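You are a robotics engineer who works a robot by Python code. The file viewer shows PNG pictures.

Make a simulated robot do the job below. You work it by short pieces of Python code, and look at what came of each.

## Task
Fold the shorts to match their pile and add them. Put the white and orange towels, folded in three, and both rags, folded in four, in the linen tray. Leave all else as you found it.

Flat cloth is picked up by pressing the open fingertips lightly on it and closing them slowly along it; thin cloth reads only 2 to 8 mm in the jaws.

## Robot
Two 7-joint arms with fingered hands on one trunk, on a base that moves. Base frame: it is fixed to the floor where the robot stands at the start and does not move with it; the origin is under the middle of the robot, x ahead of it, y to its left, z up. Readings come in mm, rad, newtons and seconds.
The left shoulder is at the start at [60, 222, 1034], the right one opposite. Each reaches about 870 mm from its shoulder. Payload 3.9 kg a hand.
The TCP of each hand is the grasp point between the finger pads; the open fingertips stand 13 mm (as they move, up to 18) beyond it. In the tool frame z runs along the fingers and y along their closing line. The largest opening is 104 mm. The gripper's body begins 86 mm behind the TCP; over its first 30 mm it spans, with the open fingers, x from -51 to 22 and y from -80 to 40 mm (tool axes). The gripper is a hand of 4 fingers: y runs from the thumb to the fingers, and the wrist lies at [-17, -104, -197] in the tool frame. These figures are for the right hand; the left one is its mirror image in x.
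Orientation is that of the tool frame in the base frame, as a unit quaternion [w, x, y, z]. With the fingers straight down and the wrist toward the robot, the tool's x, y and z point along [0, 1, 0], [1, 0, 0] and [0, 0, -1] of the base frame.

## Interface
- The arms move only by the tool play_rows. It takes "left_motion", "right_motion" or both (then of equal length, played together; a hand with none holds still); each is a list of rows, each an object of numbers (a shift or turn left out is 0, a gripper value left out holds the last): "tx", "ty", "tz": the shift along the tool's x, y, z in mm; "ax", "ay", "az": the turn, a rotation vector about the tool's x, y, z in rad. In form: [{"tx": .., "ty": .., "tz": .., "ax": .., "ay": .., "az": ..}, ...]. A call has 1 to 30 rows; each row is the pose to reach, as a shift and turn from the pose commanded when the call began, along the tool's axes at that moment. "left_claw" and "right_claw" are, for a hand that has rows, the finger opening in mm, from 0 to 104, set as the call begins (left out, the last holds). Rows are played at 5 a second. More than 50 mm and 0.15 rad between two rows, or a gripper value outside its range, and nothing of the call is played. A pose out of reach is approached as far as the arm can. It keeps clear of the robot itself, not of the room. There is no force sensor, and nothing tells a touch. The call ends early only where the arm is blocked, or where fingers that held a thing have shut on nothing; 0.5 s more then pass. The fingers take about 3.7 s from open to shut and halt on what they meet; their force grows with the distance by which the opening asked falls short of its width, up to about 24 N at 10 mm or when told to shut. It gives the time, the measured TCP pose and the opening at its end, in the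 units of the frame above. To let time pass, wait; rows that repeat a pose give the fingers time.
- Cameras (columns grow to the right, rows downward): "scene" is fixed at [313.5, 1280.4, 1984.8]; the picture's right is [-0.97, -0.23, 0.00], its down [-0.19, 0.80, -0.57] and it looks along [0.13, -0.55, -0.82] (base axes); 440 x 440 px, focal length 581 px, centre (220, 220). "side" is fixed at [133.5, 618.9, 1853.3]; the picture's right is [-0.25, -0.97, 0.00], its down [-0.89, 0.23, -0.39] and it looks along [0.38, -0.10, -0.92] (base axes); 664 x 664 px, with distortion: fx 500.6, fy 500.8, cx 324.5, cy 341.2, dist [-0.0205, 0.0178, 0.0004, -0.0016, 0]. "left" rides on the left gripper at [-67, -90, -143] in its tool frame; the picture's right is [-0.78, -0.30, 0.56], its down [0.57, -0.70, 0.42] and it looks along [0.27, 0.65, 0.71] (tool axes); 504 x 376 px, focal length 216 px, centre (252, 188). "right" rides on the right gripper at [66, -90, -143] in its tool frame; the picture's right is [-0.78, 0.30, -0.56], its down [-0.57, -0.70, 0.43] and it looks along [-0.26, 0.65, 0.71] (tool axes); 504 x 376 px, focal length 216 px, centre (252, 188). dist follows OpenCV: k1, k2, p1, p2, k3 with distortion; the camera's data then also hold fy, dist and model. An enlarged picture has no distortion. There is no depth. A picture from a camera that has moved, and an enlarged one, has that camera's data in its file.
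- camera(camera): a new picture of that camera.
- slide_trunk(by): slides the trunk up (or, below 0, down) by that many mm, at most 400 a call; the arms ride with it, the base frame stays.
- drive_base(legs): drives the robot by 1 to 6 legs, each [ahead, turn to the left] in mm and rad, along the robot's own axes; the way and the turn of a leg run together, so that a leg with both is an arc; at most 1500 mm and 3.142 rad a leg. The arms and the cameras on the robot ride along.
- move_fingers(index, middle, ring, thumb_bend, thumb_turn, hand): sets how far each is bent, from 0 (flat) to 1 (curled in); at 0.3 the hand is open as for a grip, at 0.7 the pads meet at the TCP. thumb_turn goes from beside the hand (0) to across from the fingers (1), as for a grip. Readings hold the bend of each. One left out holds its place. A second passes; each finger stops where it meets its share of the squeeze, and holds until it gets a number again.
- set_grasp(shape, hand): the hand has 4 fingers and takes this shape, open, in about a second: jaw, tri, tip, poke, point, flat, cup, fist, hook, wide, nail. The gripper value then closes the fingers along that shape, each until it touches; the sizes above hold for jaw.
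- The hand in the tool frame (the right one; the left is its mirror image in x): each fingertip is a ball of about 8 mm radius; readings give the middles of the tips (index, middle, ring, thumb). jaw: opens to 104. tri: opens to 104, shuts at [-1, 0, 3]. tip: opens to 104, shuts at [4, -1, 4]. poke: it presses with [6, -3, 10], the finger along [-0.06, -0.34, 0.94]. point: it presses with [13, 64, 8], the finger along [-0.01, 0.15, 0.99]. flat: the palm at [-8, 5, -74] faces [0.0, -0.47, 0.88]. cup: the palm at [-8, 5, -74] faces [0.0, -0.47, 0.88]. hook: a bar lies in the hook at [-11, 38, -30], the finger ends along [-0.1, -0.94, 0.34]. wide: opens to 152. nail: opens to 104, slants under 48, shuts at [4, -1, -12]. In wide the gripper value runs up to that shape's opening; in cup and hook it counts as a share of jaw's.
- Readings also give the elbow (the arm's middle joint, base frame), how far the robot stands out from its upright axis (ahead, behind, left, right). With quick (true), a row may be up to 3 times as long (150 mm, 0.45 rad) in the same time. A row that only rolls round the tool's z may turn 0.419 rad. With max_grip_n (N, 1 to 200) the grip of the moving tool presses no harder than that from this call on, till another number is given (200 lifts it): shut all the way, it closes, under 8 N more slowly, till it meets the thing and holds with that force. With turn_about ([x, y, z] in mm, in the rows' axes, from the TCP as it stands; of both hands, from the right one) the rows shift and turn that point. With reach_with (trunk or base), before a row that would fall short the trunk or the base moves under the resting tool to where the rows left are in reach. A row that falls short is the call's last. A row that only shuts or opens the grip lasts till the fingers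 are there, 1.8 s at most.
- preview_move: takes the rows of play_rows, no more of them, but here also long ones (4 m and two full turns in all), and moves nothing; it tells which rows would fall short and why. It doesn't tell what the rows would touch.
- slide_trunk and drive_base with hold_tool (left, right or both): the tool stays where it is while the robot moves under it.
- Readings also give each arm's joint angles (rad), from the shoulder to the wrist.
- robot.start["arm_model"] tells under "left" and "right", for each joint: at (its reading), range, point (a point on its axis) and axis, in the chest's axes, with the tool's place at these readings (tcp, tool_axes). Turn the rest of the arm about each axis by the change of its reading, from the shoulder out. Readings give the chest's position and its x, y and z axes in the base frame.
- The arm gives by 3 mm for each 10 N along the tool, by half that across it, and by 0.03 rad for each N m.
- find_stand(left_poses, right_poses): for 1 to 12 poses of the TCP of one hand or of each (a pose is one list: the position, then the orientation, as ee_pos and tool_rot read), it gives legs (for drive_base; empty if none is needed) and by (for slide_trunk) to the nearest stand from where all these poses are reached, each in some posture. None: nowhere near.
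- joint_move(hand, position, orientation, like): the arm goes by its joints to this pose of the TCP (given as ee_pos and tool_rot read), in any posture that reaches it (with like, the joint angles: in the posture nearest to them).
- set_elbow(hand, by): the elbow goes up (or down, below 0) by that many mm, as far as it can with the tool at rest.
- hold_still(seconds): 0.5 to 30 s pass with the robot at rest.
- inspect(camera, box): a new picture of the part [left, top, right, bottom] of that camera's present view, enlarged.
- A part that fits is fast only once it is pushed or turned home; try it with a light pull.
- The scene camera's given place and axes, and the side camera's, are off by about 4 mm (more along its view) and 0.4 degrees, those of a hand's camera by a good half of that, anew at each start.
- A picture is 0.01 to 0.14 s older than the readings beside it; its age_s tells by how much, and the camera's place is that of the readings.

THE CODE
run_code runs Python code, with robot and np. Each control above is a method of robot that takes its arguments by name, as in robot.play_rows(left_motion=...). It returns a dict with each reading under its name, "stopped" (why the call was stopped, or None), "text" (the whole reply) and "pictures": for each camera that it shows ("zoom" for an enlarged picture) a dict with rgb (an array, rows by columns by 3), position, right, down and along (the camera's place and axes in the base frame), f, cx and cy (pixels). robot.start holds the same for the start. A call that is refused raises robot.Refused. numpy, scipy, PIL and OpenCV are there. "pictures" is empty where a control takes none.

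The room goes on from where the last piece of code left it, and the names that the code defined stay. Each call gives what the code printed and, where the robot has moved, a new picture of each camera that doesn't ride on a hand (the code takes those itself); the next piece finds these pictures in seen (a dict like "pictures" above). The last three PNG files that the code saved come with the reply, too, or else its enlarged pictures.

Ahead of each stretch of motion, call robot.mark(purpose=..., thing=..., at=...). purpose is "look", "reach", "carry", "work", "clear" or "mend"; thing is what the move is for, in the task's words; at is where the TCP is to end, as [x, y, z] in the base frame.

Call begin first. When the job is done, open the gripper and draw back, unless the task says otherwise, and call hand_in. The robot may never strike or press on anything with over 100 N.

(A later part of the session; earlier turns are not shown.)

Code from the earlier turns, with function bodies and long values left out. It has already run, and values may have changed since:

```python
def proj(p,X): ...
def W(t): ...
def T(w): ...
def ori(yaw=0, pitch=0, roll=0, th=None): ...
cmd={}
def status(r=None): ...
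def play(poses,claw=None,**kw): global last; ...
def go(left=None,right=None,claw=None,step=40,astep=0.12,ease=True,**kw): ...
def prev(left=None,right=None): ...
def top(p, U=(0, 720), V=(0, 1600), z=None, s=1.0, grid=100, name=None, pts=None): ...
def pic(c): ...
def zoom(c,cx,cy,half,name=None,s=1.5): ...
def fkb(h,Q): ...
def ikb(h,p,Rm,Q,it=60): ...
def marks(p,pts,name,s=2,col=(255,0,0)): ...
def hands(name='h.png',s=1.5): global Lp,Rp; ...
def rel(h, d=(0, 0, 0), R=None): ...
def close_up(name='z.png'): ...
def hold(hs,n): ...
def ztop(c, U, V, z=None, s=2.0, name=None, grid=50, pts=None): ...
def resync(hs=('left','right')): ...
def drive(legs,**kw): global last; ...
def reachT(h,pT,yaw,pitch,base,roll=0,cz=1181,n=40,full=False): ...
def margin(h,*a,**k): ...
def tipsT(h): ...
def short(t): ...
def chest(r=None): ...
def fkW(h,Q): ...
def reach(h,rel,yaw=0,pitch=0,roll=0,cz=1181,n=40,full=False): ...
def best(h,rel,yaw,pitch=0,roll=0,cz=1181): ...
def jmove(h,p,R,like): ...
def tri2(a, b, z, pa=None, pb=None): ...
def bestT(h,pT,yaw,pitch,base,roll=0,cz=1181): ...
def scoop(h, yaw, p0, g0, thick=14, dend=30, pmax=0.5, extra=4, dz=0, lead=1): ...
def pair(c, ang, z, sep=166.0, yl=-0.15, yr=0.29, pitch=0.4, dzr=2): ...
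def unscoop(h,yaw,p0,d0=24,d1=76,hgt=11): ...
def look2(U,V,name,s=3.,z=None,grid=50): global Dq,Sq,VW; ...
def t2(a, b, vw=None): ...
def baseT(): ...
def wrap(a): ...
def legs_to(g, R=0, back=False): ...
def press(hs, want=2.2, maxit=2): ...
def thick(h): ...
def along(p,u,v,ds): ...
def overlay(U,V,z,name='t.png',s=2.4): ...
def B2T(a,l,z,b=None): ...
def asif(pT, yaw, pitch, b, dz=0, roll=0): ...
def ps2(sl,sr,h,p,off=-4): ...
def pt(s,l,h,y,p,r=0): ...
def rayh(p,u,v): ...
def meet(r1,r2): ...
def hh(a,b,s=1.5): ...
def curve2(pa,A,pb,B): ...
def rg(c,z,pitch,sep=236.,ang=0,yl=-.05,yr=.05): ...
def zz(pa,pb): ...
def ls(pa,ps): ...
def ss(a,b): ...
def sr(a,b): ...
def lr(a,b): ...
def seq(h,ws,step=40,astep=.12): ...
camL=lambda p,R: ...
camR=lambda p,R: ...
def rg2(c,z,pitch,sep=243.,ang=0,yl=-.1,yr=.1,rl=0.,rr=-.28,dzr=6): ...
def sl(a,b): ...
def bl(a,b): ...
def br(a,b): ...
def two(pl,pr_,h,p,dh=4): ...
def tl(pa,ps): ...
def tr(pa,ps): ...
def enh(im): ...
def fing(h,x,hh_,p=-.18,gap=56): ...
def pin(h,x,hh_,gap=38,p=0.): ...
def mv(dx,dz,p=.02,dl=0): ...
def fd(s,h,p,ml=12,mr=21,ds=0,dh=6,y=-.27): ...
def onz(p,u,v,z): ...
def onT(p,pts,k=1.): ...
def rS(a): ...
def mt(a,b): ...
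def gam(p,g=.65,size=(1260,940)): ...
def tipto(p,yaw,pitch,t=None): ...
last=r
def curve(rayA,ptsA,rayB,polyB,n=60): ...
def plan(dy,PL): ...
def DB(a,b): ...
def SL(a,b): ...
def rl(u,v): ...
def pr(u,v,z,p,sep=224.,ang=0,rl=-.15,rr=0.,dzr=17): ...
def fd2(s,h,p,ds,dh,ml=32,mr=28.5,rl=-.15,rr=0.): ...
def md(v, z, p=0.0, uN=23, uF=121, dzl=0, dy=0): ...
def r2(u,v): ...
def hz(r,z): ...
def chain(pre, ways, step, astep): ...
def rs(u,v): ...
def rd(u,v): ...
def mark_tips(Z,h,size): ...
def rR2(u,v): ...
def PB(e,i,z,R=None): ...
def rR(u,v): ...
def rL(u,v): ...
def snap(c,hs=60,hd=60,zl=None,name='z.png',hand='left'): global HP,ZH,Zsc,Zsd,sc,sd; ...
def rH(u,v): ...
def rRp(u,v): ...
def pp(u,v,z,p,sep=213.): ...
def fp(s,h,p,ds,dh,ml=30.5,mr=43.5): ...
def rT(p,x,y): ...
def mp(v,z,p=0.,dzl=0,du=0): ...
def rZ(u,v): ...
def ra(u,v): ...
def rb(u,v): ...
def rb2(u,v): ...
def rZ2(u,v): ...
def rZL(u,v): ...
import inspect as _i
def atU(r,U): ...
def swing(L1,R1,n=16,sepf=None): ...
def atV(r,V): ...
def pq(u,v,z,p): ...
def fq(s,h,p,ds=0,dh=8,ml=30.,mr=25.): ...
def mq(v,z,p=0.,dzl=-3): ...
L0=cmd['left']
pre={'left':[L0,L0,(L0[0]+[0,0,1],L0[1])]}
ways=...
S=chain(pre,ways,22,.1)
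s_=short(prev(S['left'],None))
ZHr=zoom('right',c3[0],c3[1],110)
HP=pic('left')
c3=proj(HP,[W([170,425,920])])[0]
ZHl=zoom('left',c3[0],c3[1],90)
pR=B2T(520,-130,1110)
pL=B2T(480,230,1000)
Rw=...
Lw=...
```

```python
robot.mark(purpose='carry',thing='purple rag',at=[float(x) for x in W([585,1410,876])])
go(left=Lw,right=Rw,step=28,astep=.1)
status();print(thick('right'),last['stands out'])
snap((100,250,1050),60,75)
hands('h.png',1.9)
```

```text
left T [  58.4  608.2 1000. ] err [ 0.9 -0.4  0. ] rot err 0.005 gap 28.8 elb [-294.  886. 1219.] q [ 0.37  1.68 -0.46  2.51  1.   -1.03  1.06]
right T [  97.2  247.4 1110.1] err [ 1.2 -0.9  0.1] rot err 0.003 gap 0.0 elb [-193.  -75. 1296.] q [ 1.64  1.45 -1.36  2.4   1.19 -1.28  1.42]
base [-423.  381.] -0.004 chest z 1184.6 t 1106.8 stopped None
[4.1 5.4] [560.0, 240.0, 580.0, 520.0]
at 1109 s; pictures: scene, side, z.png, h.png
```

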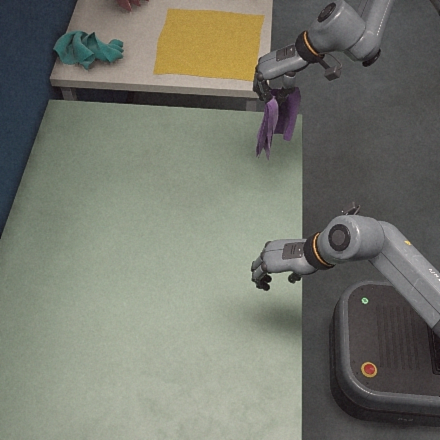

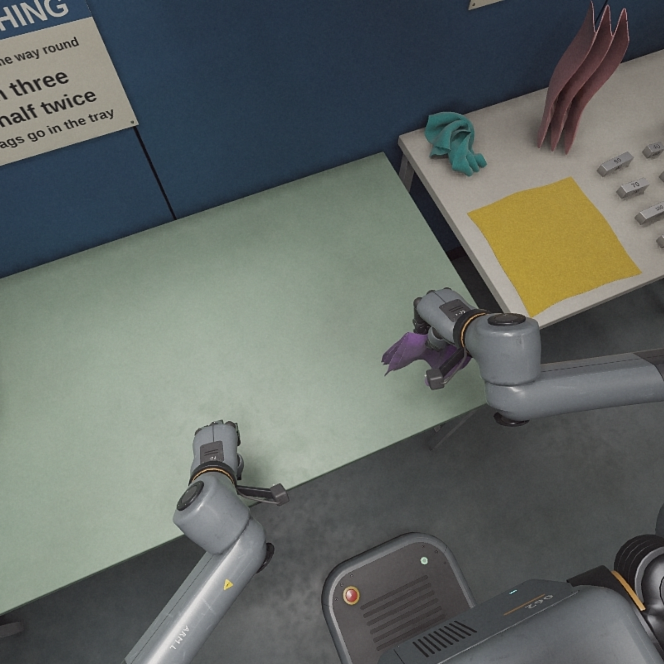

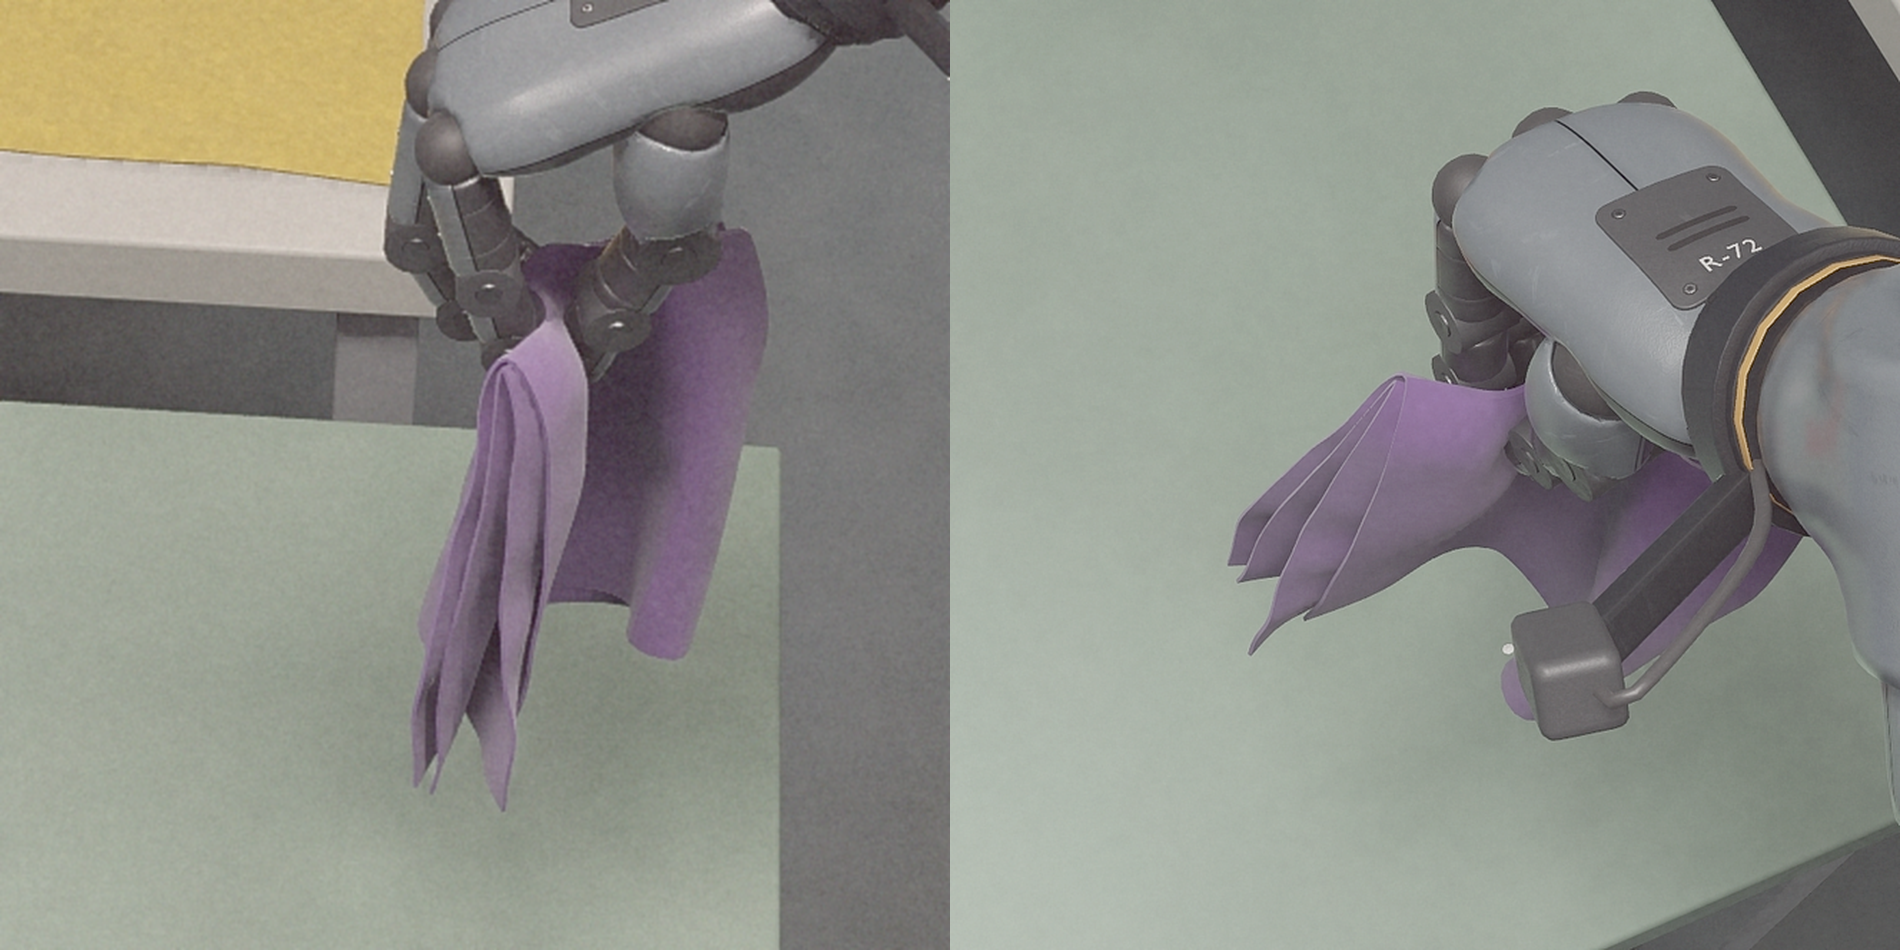

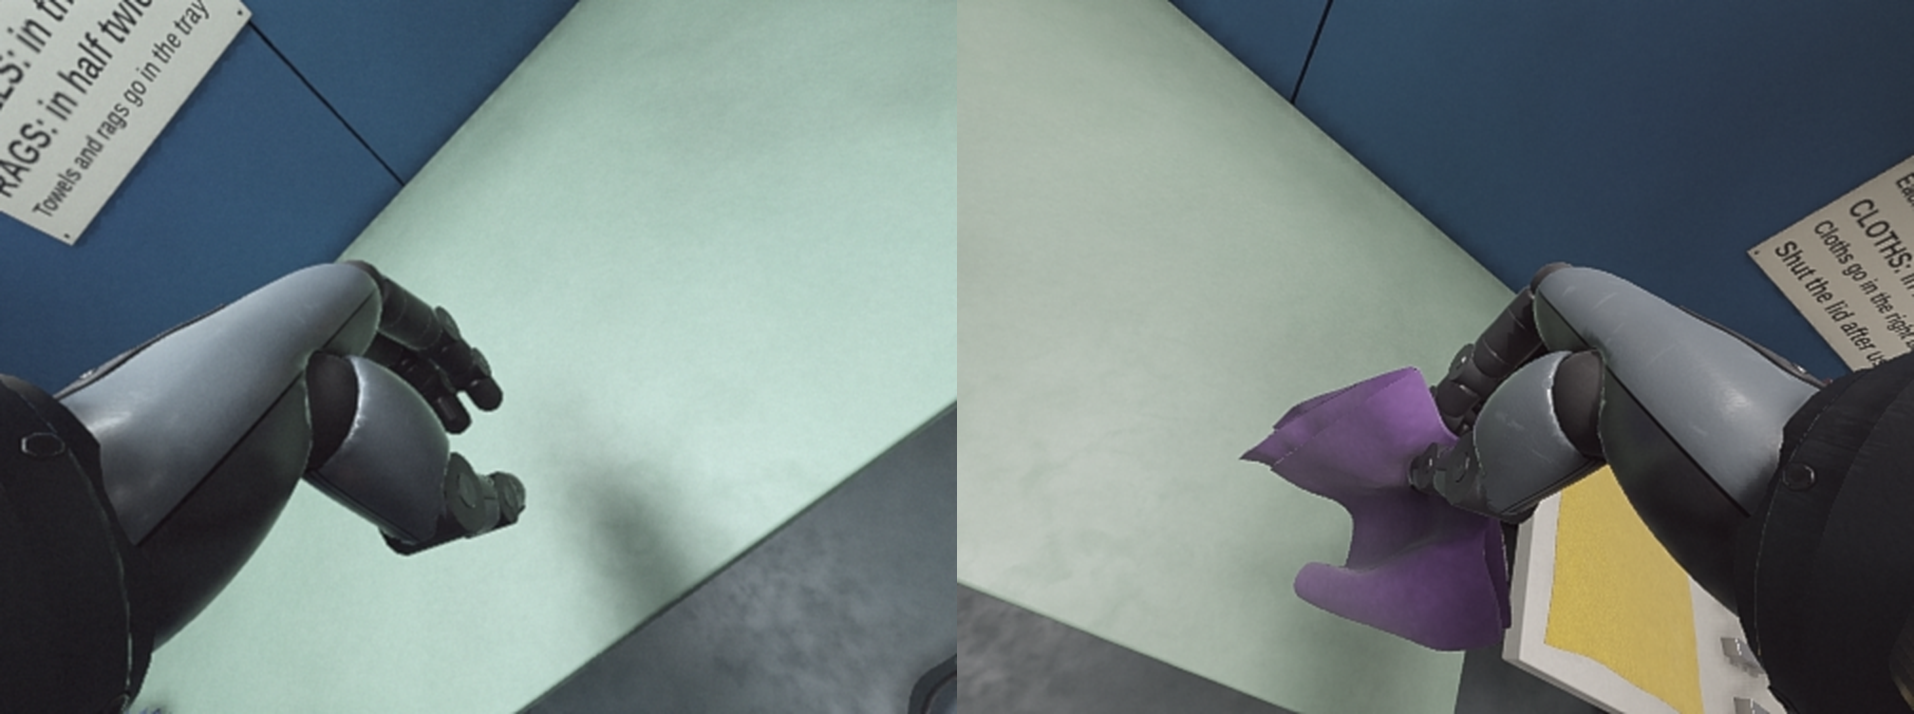

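```python
P0,R0=cmd['right']
for nm,a,b in [('c1',(417,785),(1230,565)),('c2',(433,793),(1240,582)),('c3',(503,810),(1252,654)),('c4',(518,712),(1305,619)),('apex',(503,360),(1400,377))]:
    p,e=meet(rs(*a),rd(*b));print(nm,T(p).round(),round(e,1),R0.inv().apply(p-P0).round())
for nm,a,b in [('top tube end',(660,655),(1300,582)),('ridge end',(735,228),(1500,640))]:
    p,e=meet(rs(*a),rRp(*b));print(nm,T(p).round(),round(e,1),R0.inv().apply(p-P0).round())
b=baseT();print(b)
Rr_=386/1.555;e1=np.array([b[0]+Rr_*(np.sin(b[2]+1.555)-np.sin(b[2])),b[1]-Rr_*(np.cos(b[2]+1.555)-np.cos(b[2]))]);print(e1)
am_=robot.start['arm_model']['right'];print(am_ if not isinstance(am_,dict) else {k:am_[k] for k in am_})
```

```text
c1 [118. 299. 987.] 0.1 [ 51.  16. 123.]
c2 [114. 297. 983.] 0.1 [ 49.  11. 128.]
c3 [ 93. 304. 984.] 1.9 [ 55. -10. 126.]
c4 [  90.  292. 1011.] 4.0 [ 43. -11.  99.]
apex [ 104.  275. 1131.] 0.1 [ 27.   9. -20.]
top tube end [ 50. 242. 986.] 0.7 [ -6. -52. 122.]
ridge end [  41.  188. 1100.] 1.6 [-61. -56.   7.]
[-4.23317313e+02  3.80608661e+02 -4.00000000e-03]
[-174.14151706  623.92443482]
{'at': [1.61268, 0.81769, -1.03777, 1.80519, -1.95826, 1.6441, -1.87152], 'range': [[-1.15192, 2.96706], [-0.40143, 2.56563], [-2.56563, 2.56563], [0.03491, 2.51327], [-2.86234, 2.86234], [-2.00713, 2.00713], [-3.00197, 3.00197]], 'point': [[69.9, -153.7, 0.1], [90.4, -216.9, 20.5], [165.7, -257.0, 36.2], [353.5, -324.6, 81.2], [402.4, -227.9, 113.6], [400.0, 11.2, 131.6], [433.3, 10.9, 87.8]], 'axis': [[0.0, -0.9554, 0.2954], [0.0419, -0.2951, -0.9545], [0.8682, -0.4621, 0.181], [-0.2874, -0.1708, 0.9425], [0.1918, 0.9538, 0.2314], [-0.7602, 0.2935, -0.5796], [0.605, -0.0053, -0.7962]], 'slides': [False, False, False, False, False, False, False], 'tcp': [505.3, 26.7, -64.7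], 'tool_axes': [[0.0009, 1.0, -0.006], [1.0, -0.0009, 0.004], [0.004, -0.006, -1.0]]}
at 1109 s; pictures: none, as the robot has not moved
```

```python
r=drive([[386,1.555],[376,0]])
resync();status();print(thick('right'))
hands('h.png',1.9)
```

```text
left T [-384.6 1485.1  999.2] err [ 0.5  0.1 -0.7] rot err 0.000 gap 28.8 elb [-669. 1136. 1219.] q [ 0.36  1.68 -0.45  2.51  1.   -1.03  1.06]
right T [ -23.  1518.  1109.2] err [ 0.5  0.1 -0.7] rot err 0.000 gap 0.0 elb [ 294. 1222. 1296.] q [ 1.64  1.45 -1.36  2.4   1.18 -1.28  1.42]
base [-164.  996.] 1.546 chest z 1185.9 t 1115.1 stopped None
[5.1 7. ]
at 1116 s; pictures: scene, side, h.png
```

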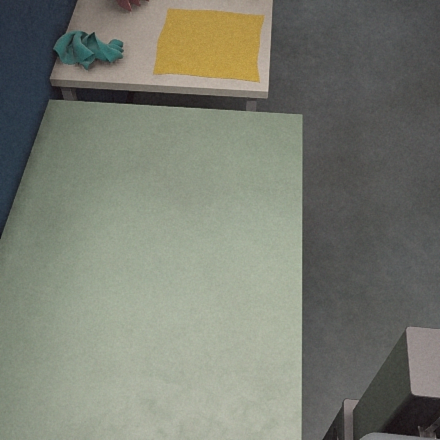

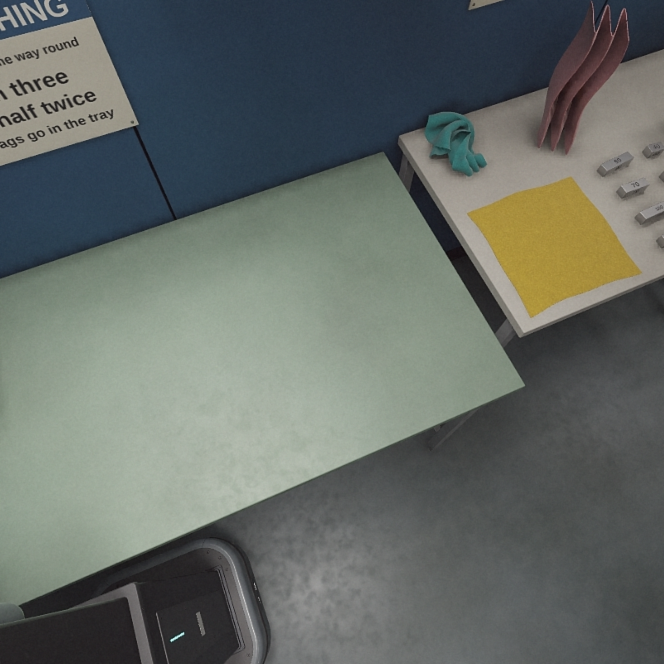

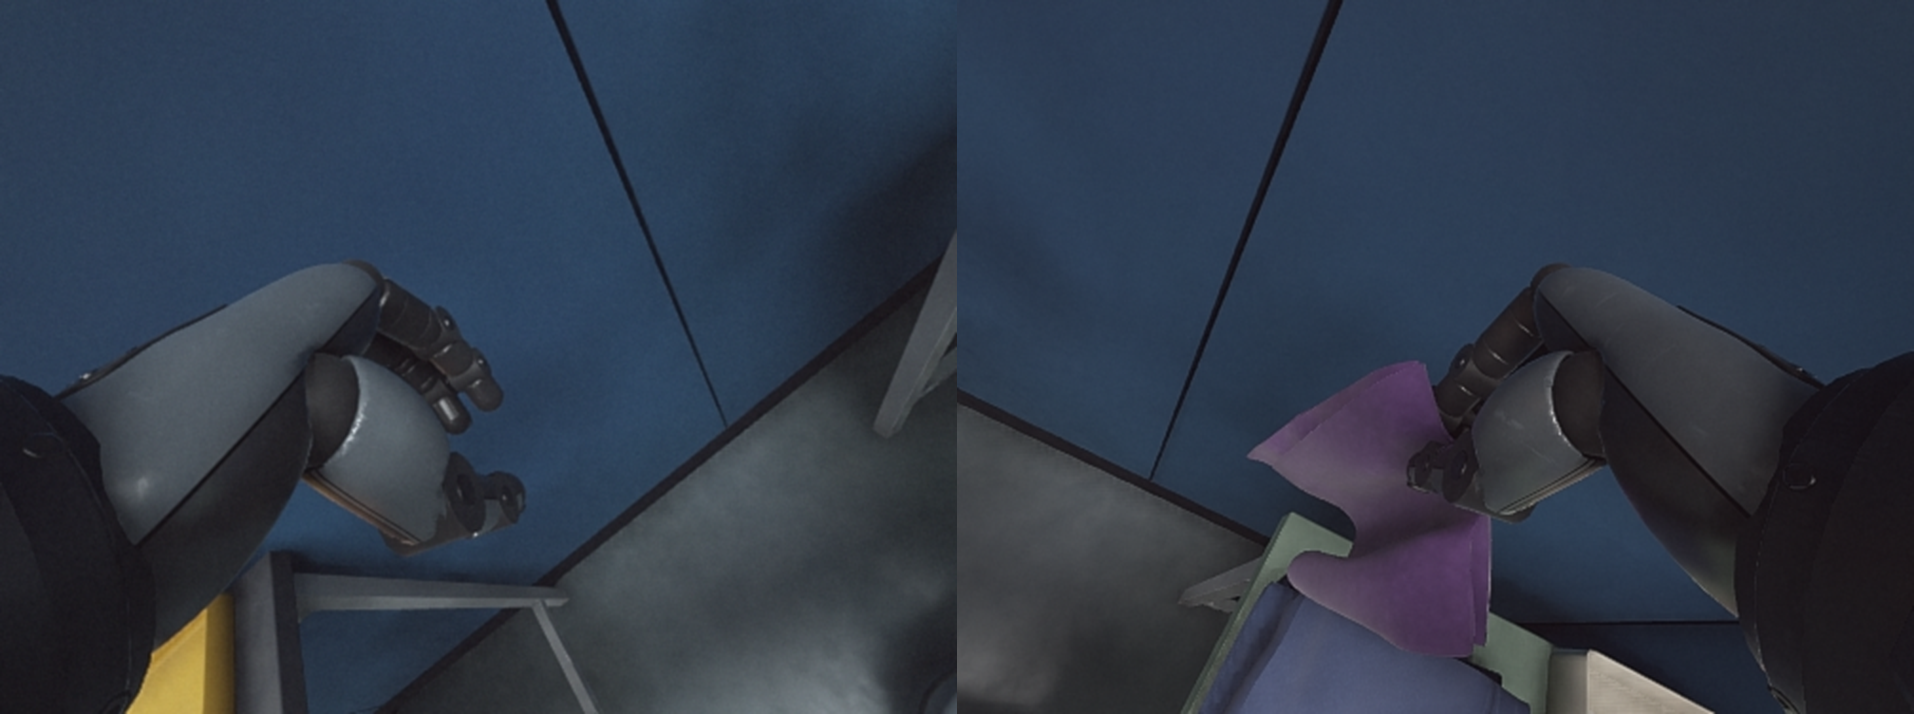

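```python
y=1.55
app=[(W([150,1440,1105]),ori(y,.05)),(W([350,1330,1085]),ori(y,.03)),(W([500,1240,1055]),ori(y,.0)),(W([570,1205,1030]),ori(y,0))]
def layw(U0,dV): return [(W([U0,V+dV,z]),ori(y,p)) for V,z,p in [(1240,1005,0),(1272,972,-.08),(1315,955,-.17),(1358,934,-.25),(1398,908,-.31),(1430,885,-.35),(1450,874,-.35)]]
for U0,dV in [(585,-40),(592,-20)]:
    print(U0,dV,short(prev(None,app+layw(U0,dV)+[(W([U0,1480+dV,871]),ori(y,-.35))])))
```

```text
585 -40 right hand would fall short: row 2 (row 2: joint 4, 6 at its end (1 is at the shoulder); short by 230.0 mm and 0.035 rad; another posture of the arm reaches the last pose; with reach_with the robot looks for a place from which the
592 -20 right hand would fall short: row 2, 12 (row 2: joint 4, 6 at its end (1 is at the shoulder); short by 230.0 mm and 0.035 rad; no clear posture reaches the last pose from here; it does with the base 200.0 mm ahead and 0.0 to the le
at 1116 s; pictures: scene, side
```

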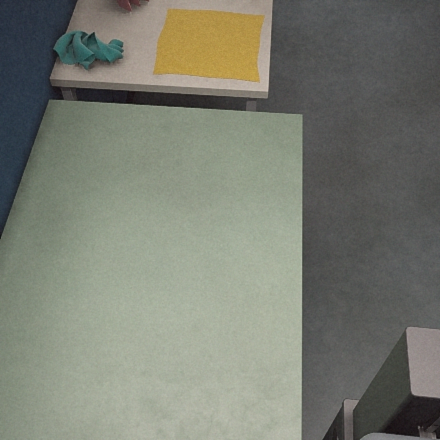

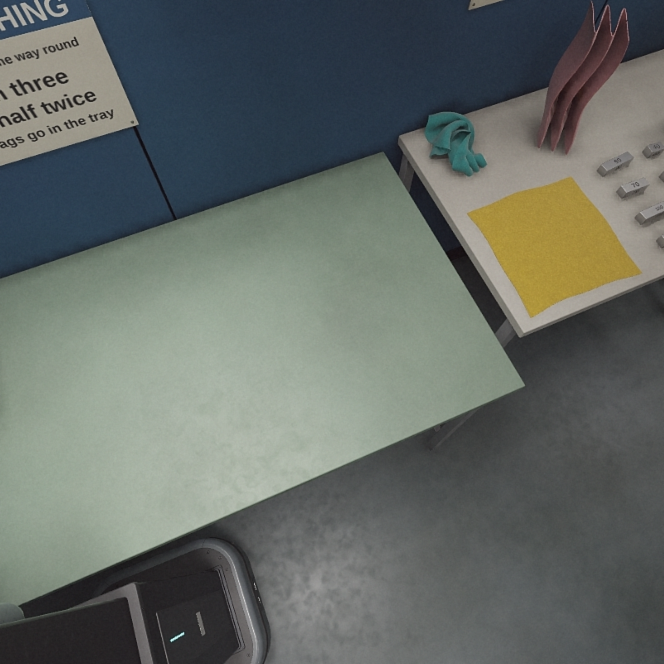

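```python
app=[(W([160,1495,1100]),ori(y,.05)),(W([350,1420,1080]),ori(y,.03)),(W([490,1320,1055]),ori(y,.0)),(W([570,1225,1030]),ori(y,0))]
for U0,dV in [(585,-40),(592,-40),(585,-25)]:
    print(U0,dV,prev(None,app+layw(U0,dV)+[(W([U0,1480+dV,871]),ori(y,-.35))])[:700])
```

```text
585 -40 every row is in reach
right fingertips at the last pose, as now bent (base frame): [[709.0, 1626.0, 867.0], [727.0, 1630.0, 866.0], [746.0, 1632.0, 871.0], [720.0, 1613.0, 873.0]]
592 -40 right hand would fall short: row 12 (row 12: the arm is stretched; short by 14.0 mm and 0.0 rad; the last pose is in reach with the trunk moved by -50.0 mm; with reach_with the robot looks for a place from which the rows are in reach)
right fingertips at the last pose, as now bent (base frame): [[716.0, 1627.0, 867.0], [734.0, 1631.0, 866.0], [753.0, 1633.0, 871.0], [727.0, 1614.0, 873.0]]
585 -25 right hand would fall short: row 12 (row 12: the arm is stretched; short by 17.0 mm and 0.0 rad; the last pose is in reach with the trunk moved by -50.0 mm; with reach_with the robot looks for a place from which the rows are in reach)
right fingertips at the last pose, as now bent (base frame): [[707.0, 1641.0, 867.0], [725.0, 1645.0, 866.0], [744.0, 1647.0, 871.0], [718.0, 1627.0, 873.0]]
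at 1116 s; pictures: scene, side
```

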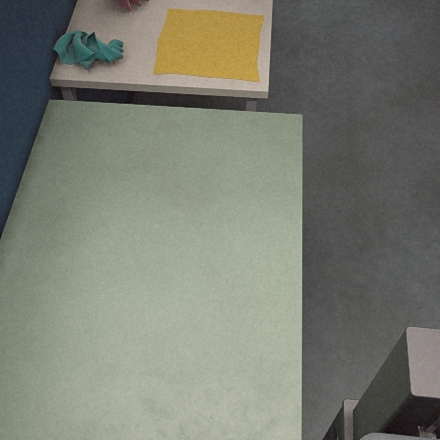

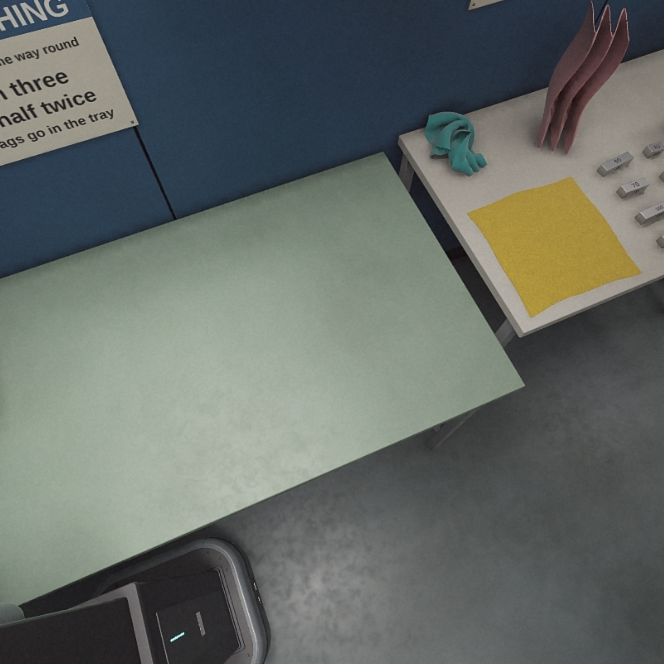

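```python
app[-1]=(W([565,1215,1032]),ori(y,0))
go(right=app,step=32)
status();print(thick('right'))
RP=pic('right');gam(RP,.6,(1764,1316)).save('z.png')
```

```text
left T [-384.4 1483.8  999.9] err [ 0.9 -1.1 -0. ] rot err 0.000 gap 28.8 elb [-669. 1136. 1219.] q [ 0.36  1.68 -0.45  2.51  1.   -1.03  1.06]
right T [ 565.8 1212.3 1031.7] err [ 1.2 -2.6 -0.3] rot err 0.004 gap 0.0 elb [ 286.  916. 1261.] q [ 1.63  2.56 -1.84  1.56  2.23 -1.08 -0.85]
base [-164.  996.] 1.544 chest z 1185.9 t 1121.4 stopped None
[5.1 7. ]
at 1122 s; pictures: scene, side, z.png
```

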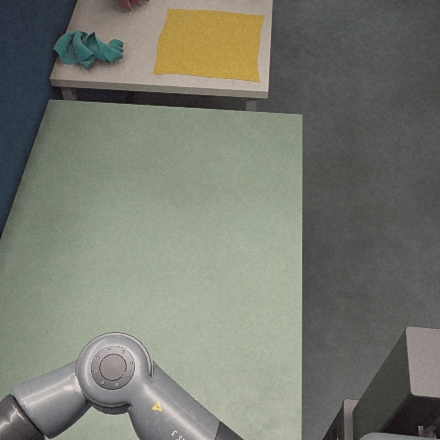

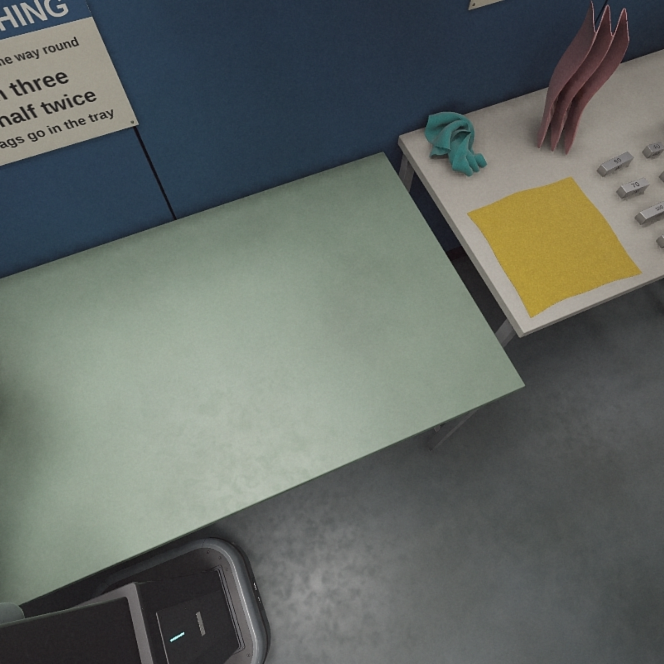

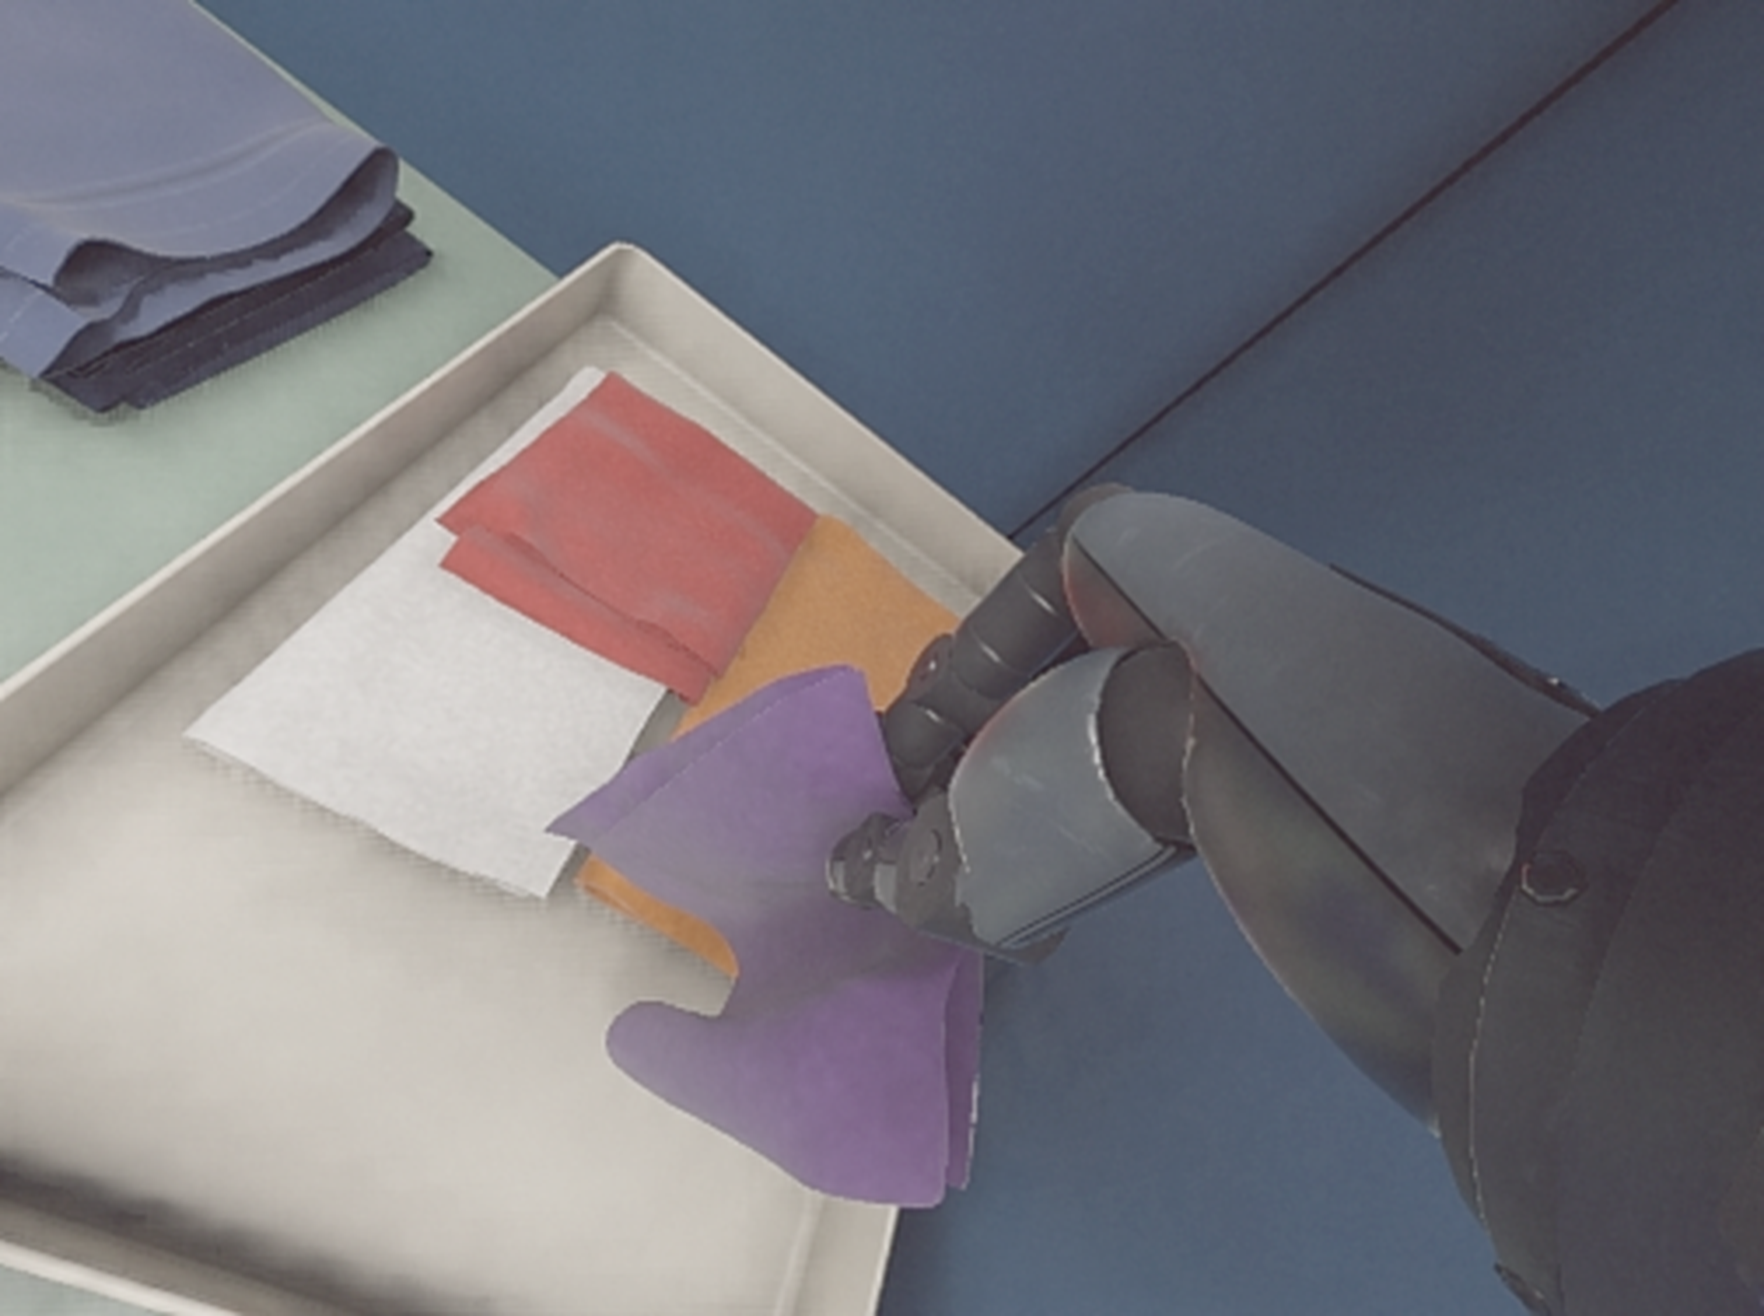

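```python
def rZ(u,v): return rayh(RP,u/3.5,v/3.5)
for nm,uv,z in [('white nearL',(188,735),834),('white nearR',(545,895),834),('white farL',(588,367),836),('orange nearL',(578,882),834),('orange near',(730,972),834),('orange farL',(825,517),840),('red farL',(612,372),853),('red farR',(818,515),850),('red nearR',(695,703),842),('red nearR top',(718,675),848),('red nearL',(437,520),846),('red nearL2',(441,565),842),('rim far corner',(620,243),879),('floor far corner',(605,318),826),('rim wall side',(897,1215),879),('floor wall side',(805,1230),826),('floor wall side2',(785,1310),826),('rim near',(20,1255),879),('rim left',(100,630),879)]:
    print(nm,hz(rZ(*uv),z))
top(RP,(340,730),(1050,1560),z=838,s=2.6,grid=50,name='a.png')
```

```text
white nearL [ 390. 1207.  834.]
white nearR [ 527. 1214.  834.]
white farL [ 388. 1483.  836.]
orange nearL [ 536. 1225.  834.]
orange near [ 615. 1221.  834.]
orange farL [ 553. 1498.  840.]
red farL [ 404. 1473.  853.]
red farR [ 547. 1484.  850.]
red nearR [ 540. 1325.  842.]
red nearR top [ 542. 1342.  848.]
red nearL [ 397. 1332.  846.]
red nearL2 [ 411. 1315.  842.]
rim far corner [ 363. 1538.  879.]
floor far corner [ 370. 1539.  826.]
rim wall side [ 701. 1157.  879.]
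floor wall side [ 693. 1145.  826.]
floor wall side2 [ 695. 1118.  826.]
rim near [ 463. 1079.  879.]
rim left [ 365. 1211.  879.]
at 1122 s; pictures: a.png
```

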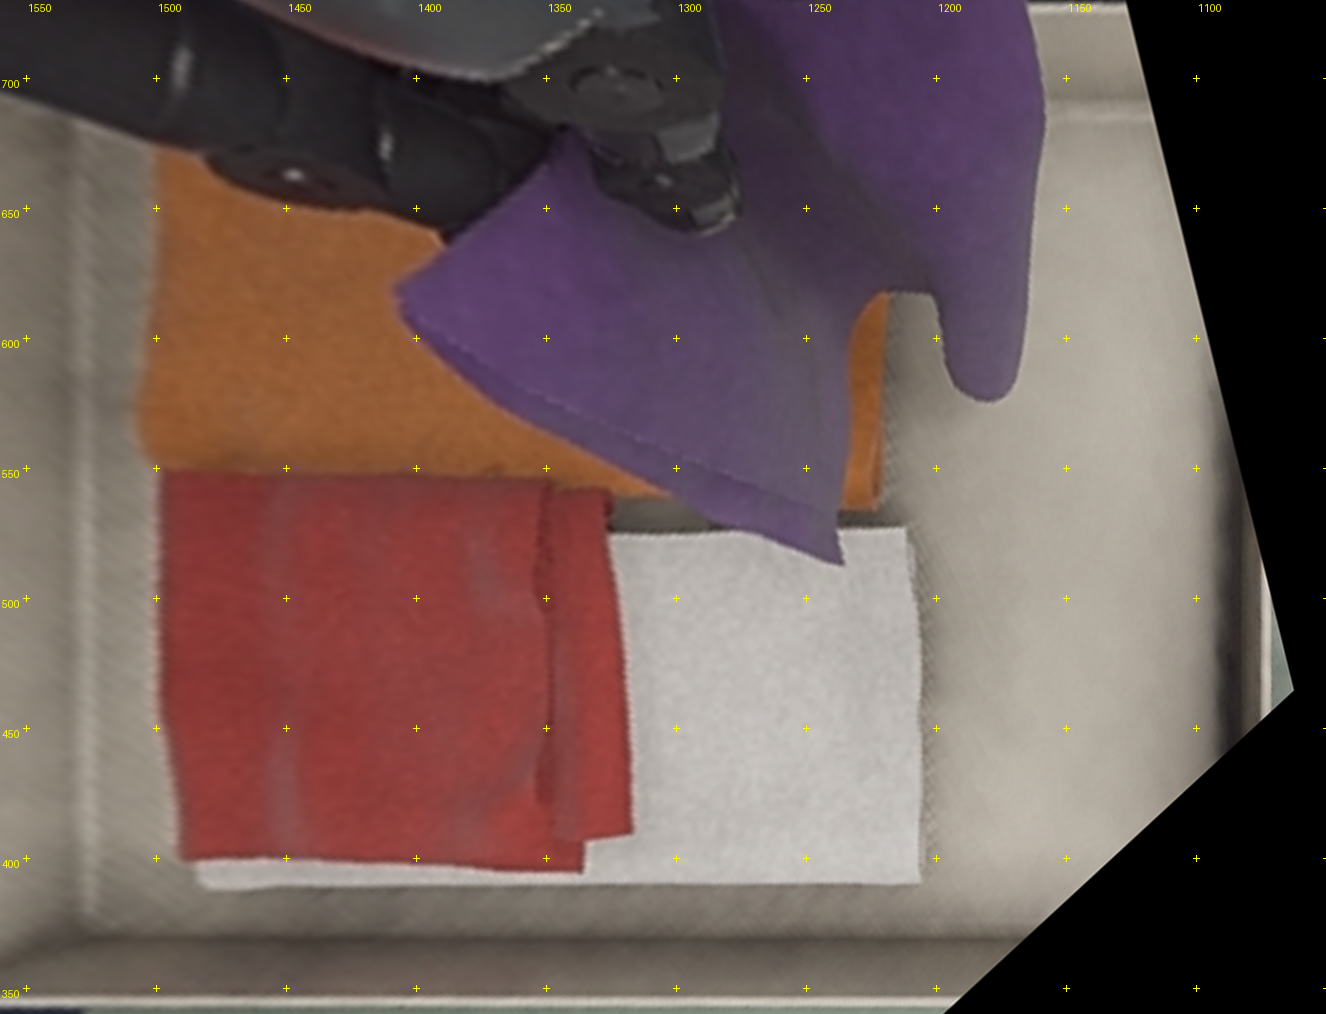

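```python
U0=588
lw=[(W([U,V,z]),ori(y,p)) for U,V,z,p in [(584,1214,1003,0),(U0,1236,972,-.08),(U0,1274,955,-.17),(U0,1312,934,-.25),(U0,1348,908,-.31),(U0,1378,886,-.35),(U0,1397,875,-.35)]]
s_=short(prev(None,lw+[(W([U0,1424,873]),ori(y,-.35))]));print(s_)
if s_.startswith('every'):
    robot.mark(purpose='carry',thing='purple rag',at=[float(x) for x in lw[-1][0]])
    go(right=lw[:5],step=18)
    status();print(thick('right'))
    RP=pic('right');gam(RP,.6,(1764,1316)).save('z.png')
```

```text
every row is in reach
left T [-384.7 1483.9  999.9] err [ 0.6 -1.1 -0. ] rot err 0.000 gap 28.8 elb [-669. 1136. 1219.] q [ 0.36  1.68 -0.45  2.51  0.99 -1.03  1.06]
right T [ 588.1 1346.5  908.2] err [ 0.3 -1.5  0.2] rot err 0.004 gap 0.0 elb [ 337. 1124. 1264.] q [ 1.39  1.78 -2.08  1.04  2.51 -0.9  -0.84]
base [-164.  996.] 1.546 chest z 1186.3 t 1125.2 stopped None
[5.1 7. ]
at 1125 s; pictures: scene, side, z.png
```

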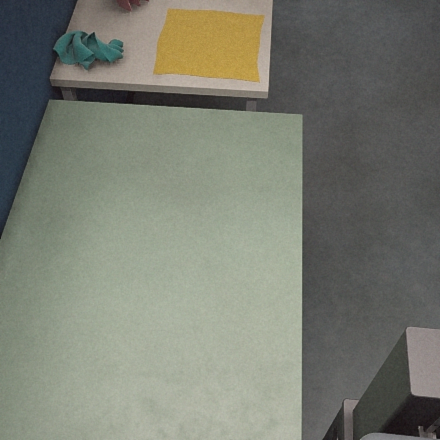

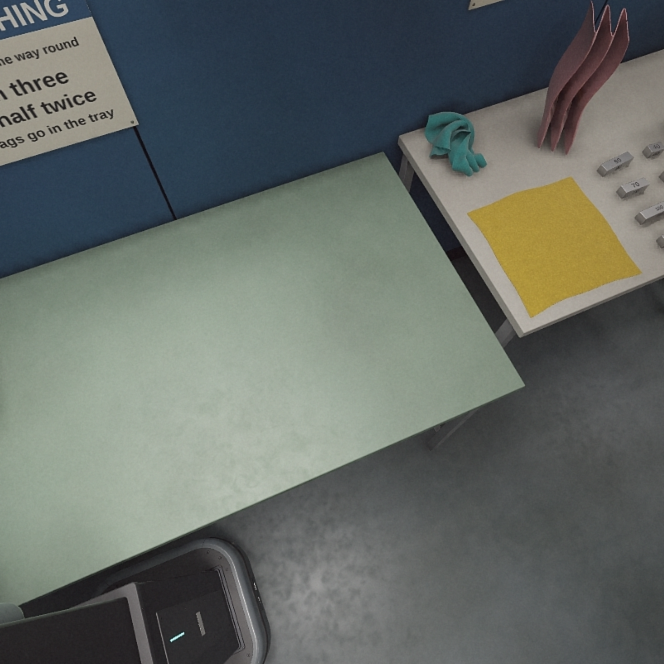

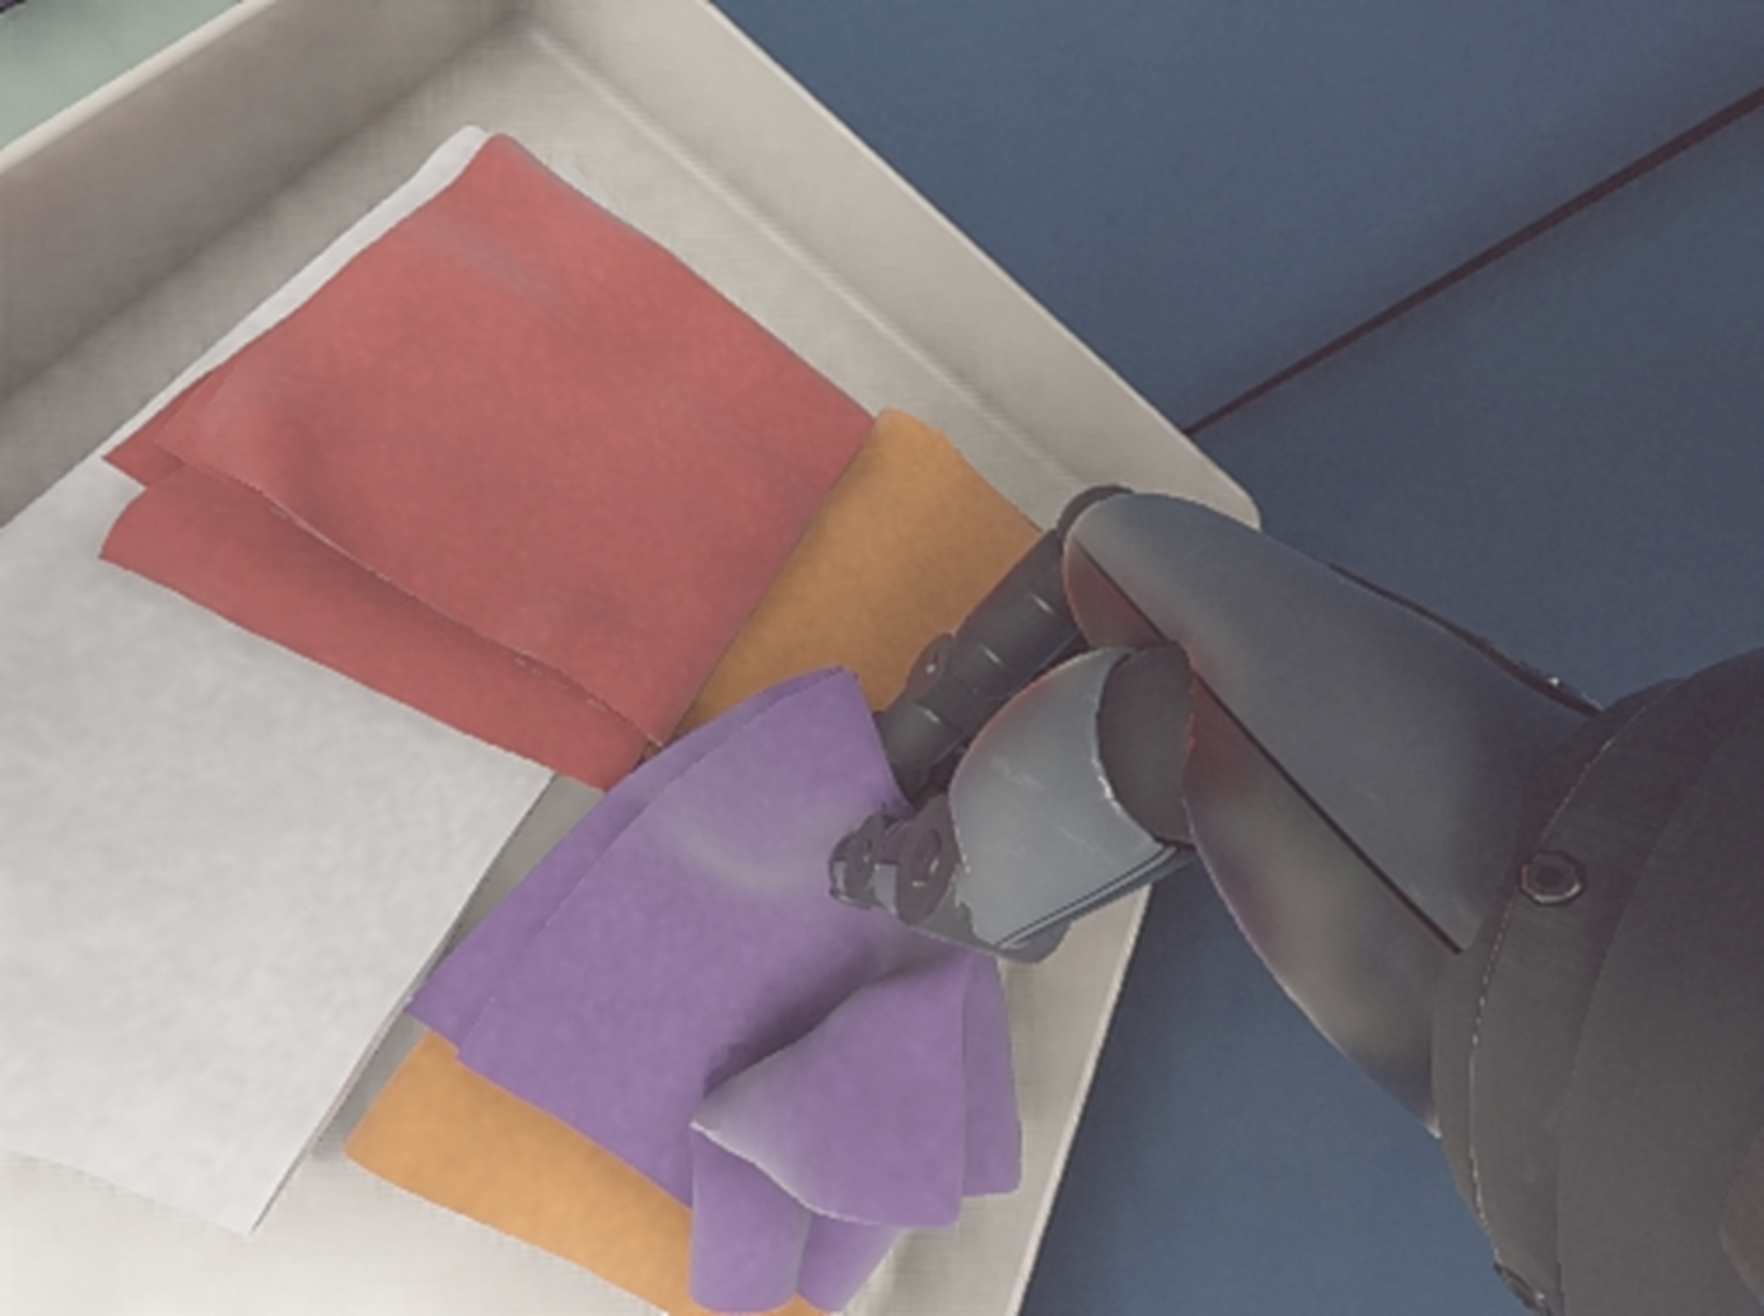

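```python
ZH=robot.inspect(camera='right',box=[150,226,350,376])['pictures']['zoom'];gam(ZH,.6,(1512,1134)).save('z2.png')
print(ZH['rgb'].shape)
top(RP,(480,730),(1180,1450),z=848,s=4,grid=50,name='a.png')
for nm,uv in [('kink',(695,1125)),('ridge end1',(958,1222)),('ridge end2',(1018,1188)),('tube top',(740,1310)),('tube bot',(830,1308)),('c3',(408,1010)),('c4',(458,1055)),('tail',(690,1205))]:
    print(nm,[hz(rZ(*uv),z) for z in (845,870,895,920)])
```

```text
(376, 504, 3)
kink [array([ 606., 1260.,  845.]), array([ 597., 1265.,  870.]), array([ 587., 1269.,  895.]), array([ 578., 1274.,  920.])]
ridge end1 [array([ 698., 1265.,  845.]), array([ 679., 1269.,  870.]), array([ 659., 1273.,  895.]), array([ 640., 1277.,  920.])]
ridge end2 [array([ 716., 1281.,  845.]), array([ 695., 1283.,  870.]), array([ 673., 1285.,  895.]), array([ 652., 1288.,  920.])]
tube top [array([ 641., 1226.,  845.]), array([ 628., 1234.,  870.]), array([ 615., 1242.,  895.]), array([ 601., 1251.,  920.])]
tube bot [array([ 667., 1233.,  845.]), array([ 651., 1241.,  870.]), array([ 635., 1248.,  895.]), array([ 619., 1256.,  920.])]
c3 [array([ 526., 1257.,  845.]), array([ 525., 1262.,  870.]), array([ 524., 1267.,  895.]), array([ 524., 1272.,  920.])]
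c4 [array([ 542., 1253.,  845.]), array([ 539., 1258.,  870.]), array([ 537., 1264.,  895.]), array([ 534., 1269.,  920.])]
tail [array([ 615., 1243.,  845.]), array([ 605., 1249.,  870.]), array([ 594., 1256.,  895.]), array([ 584., 1262.,  920.])]
at 1125 s; pictures: z2.png, a.png
```

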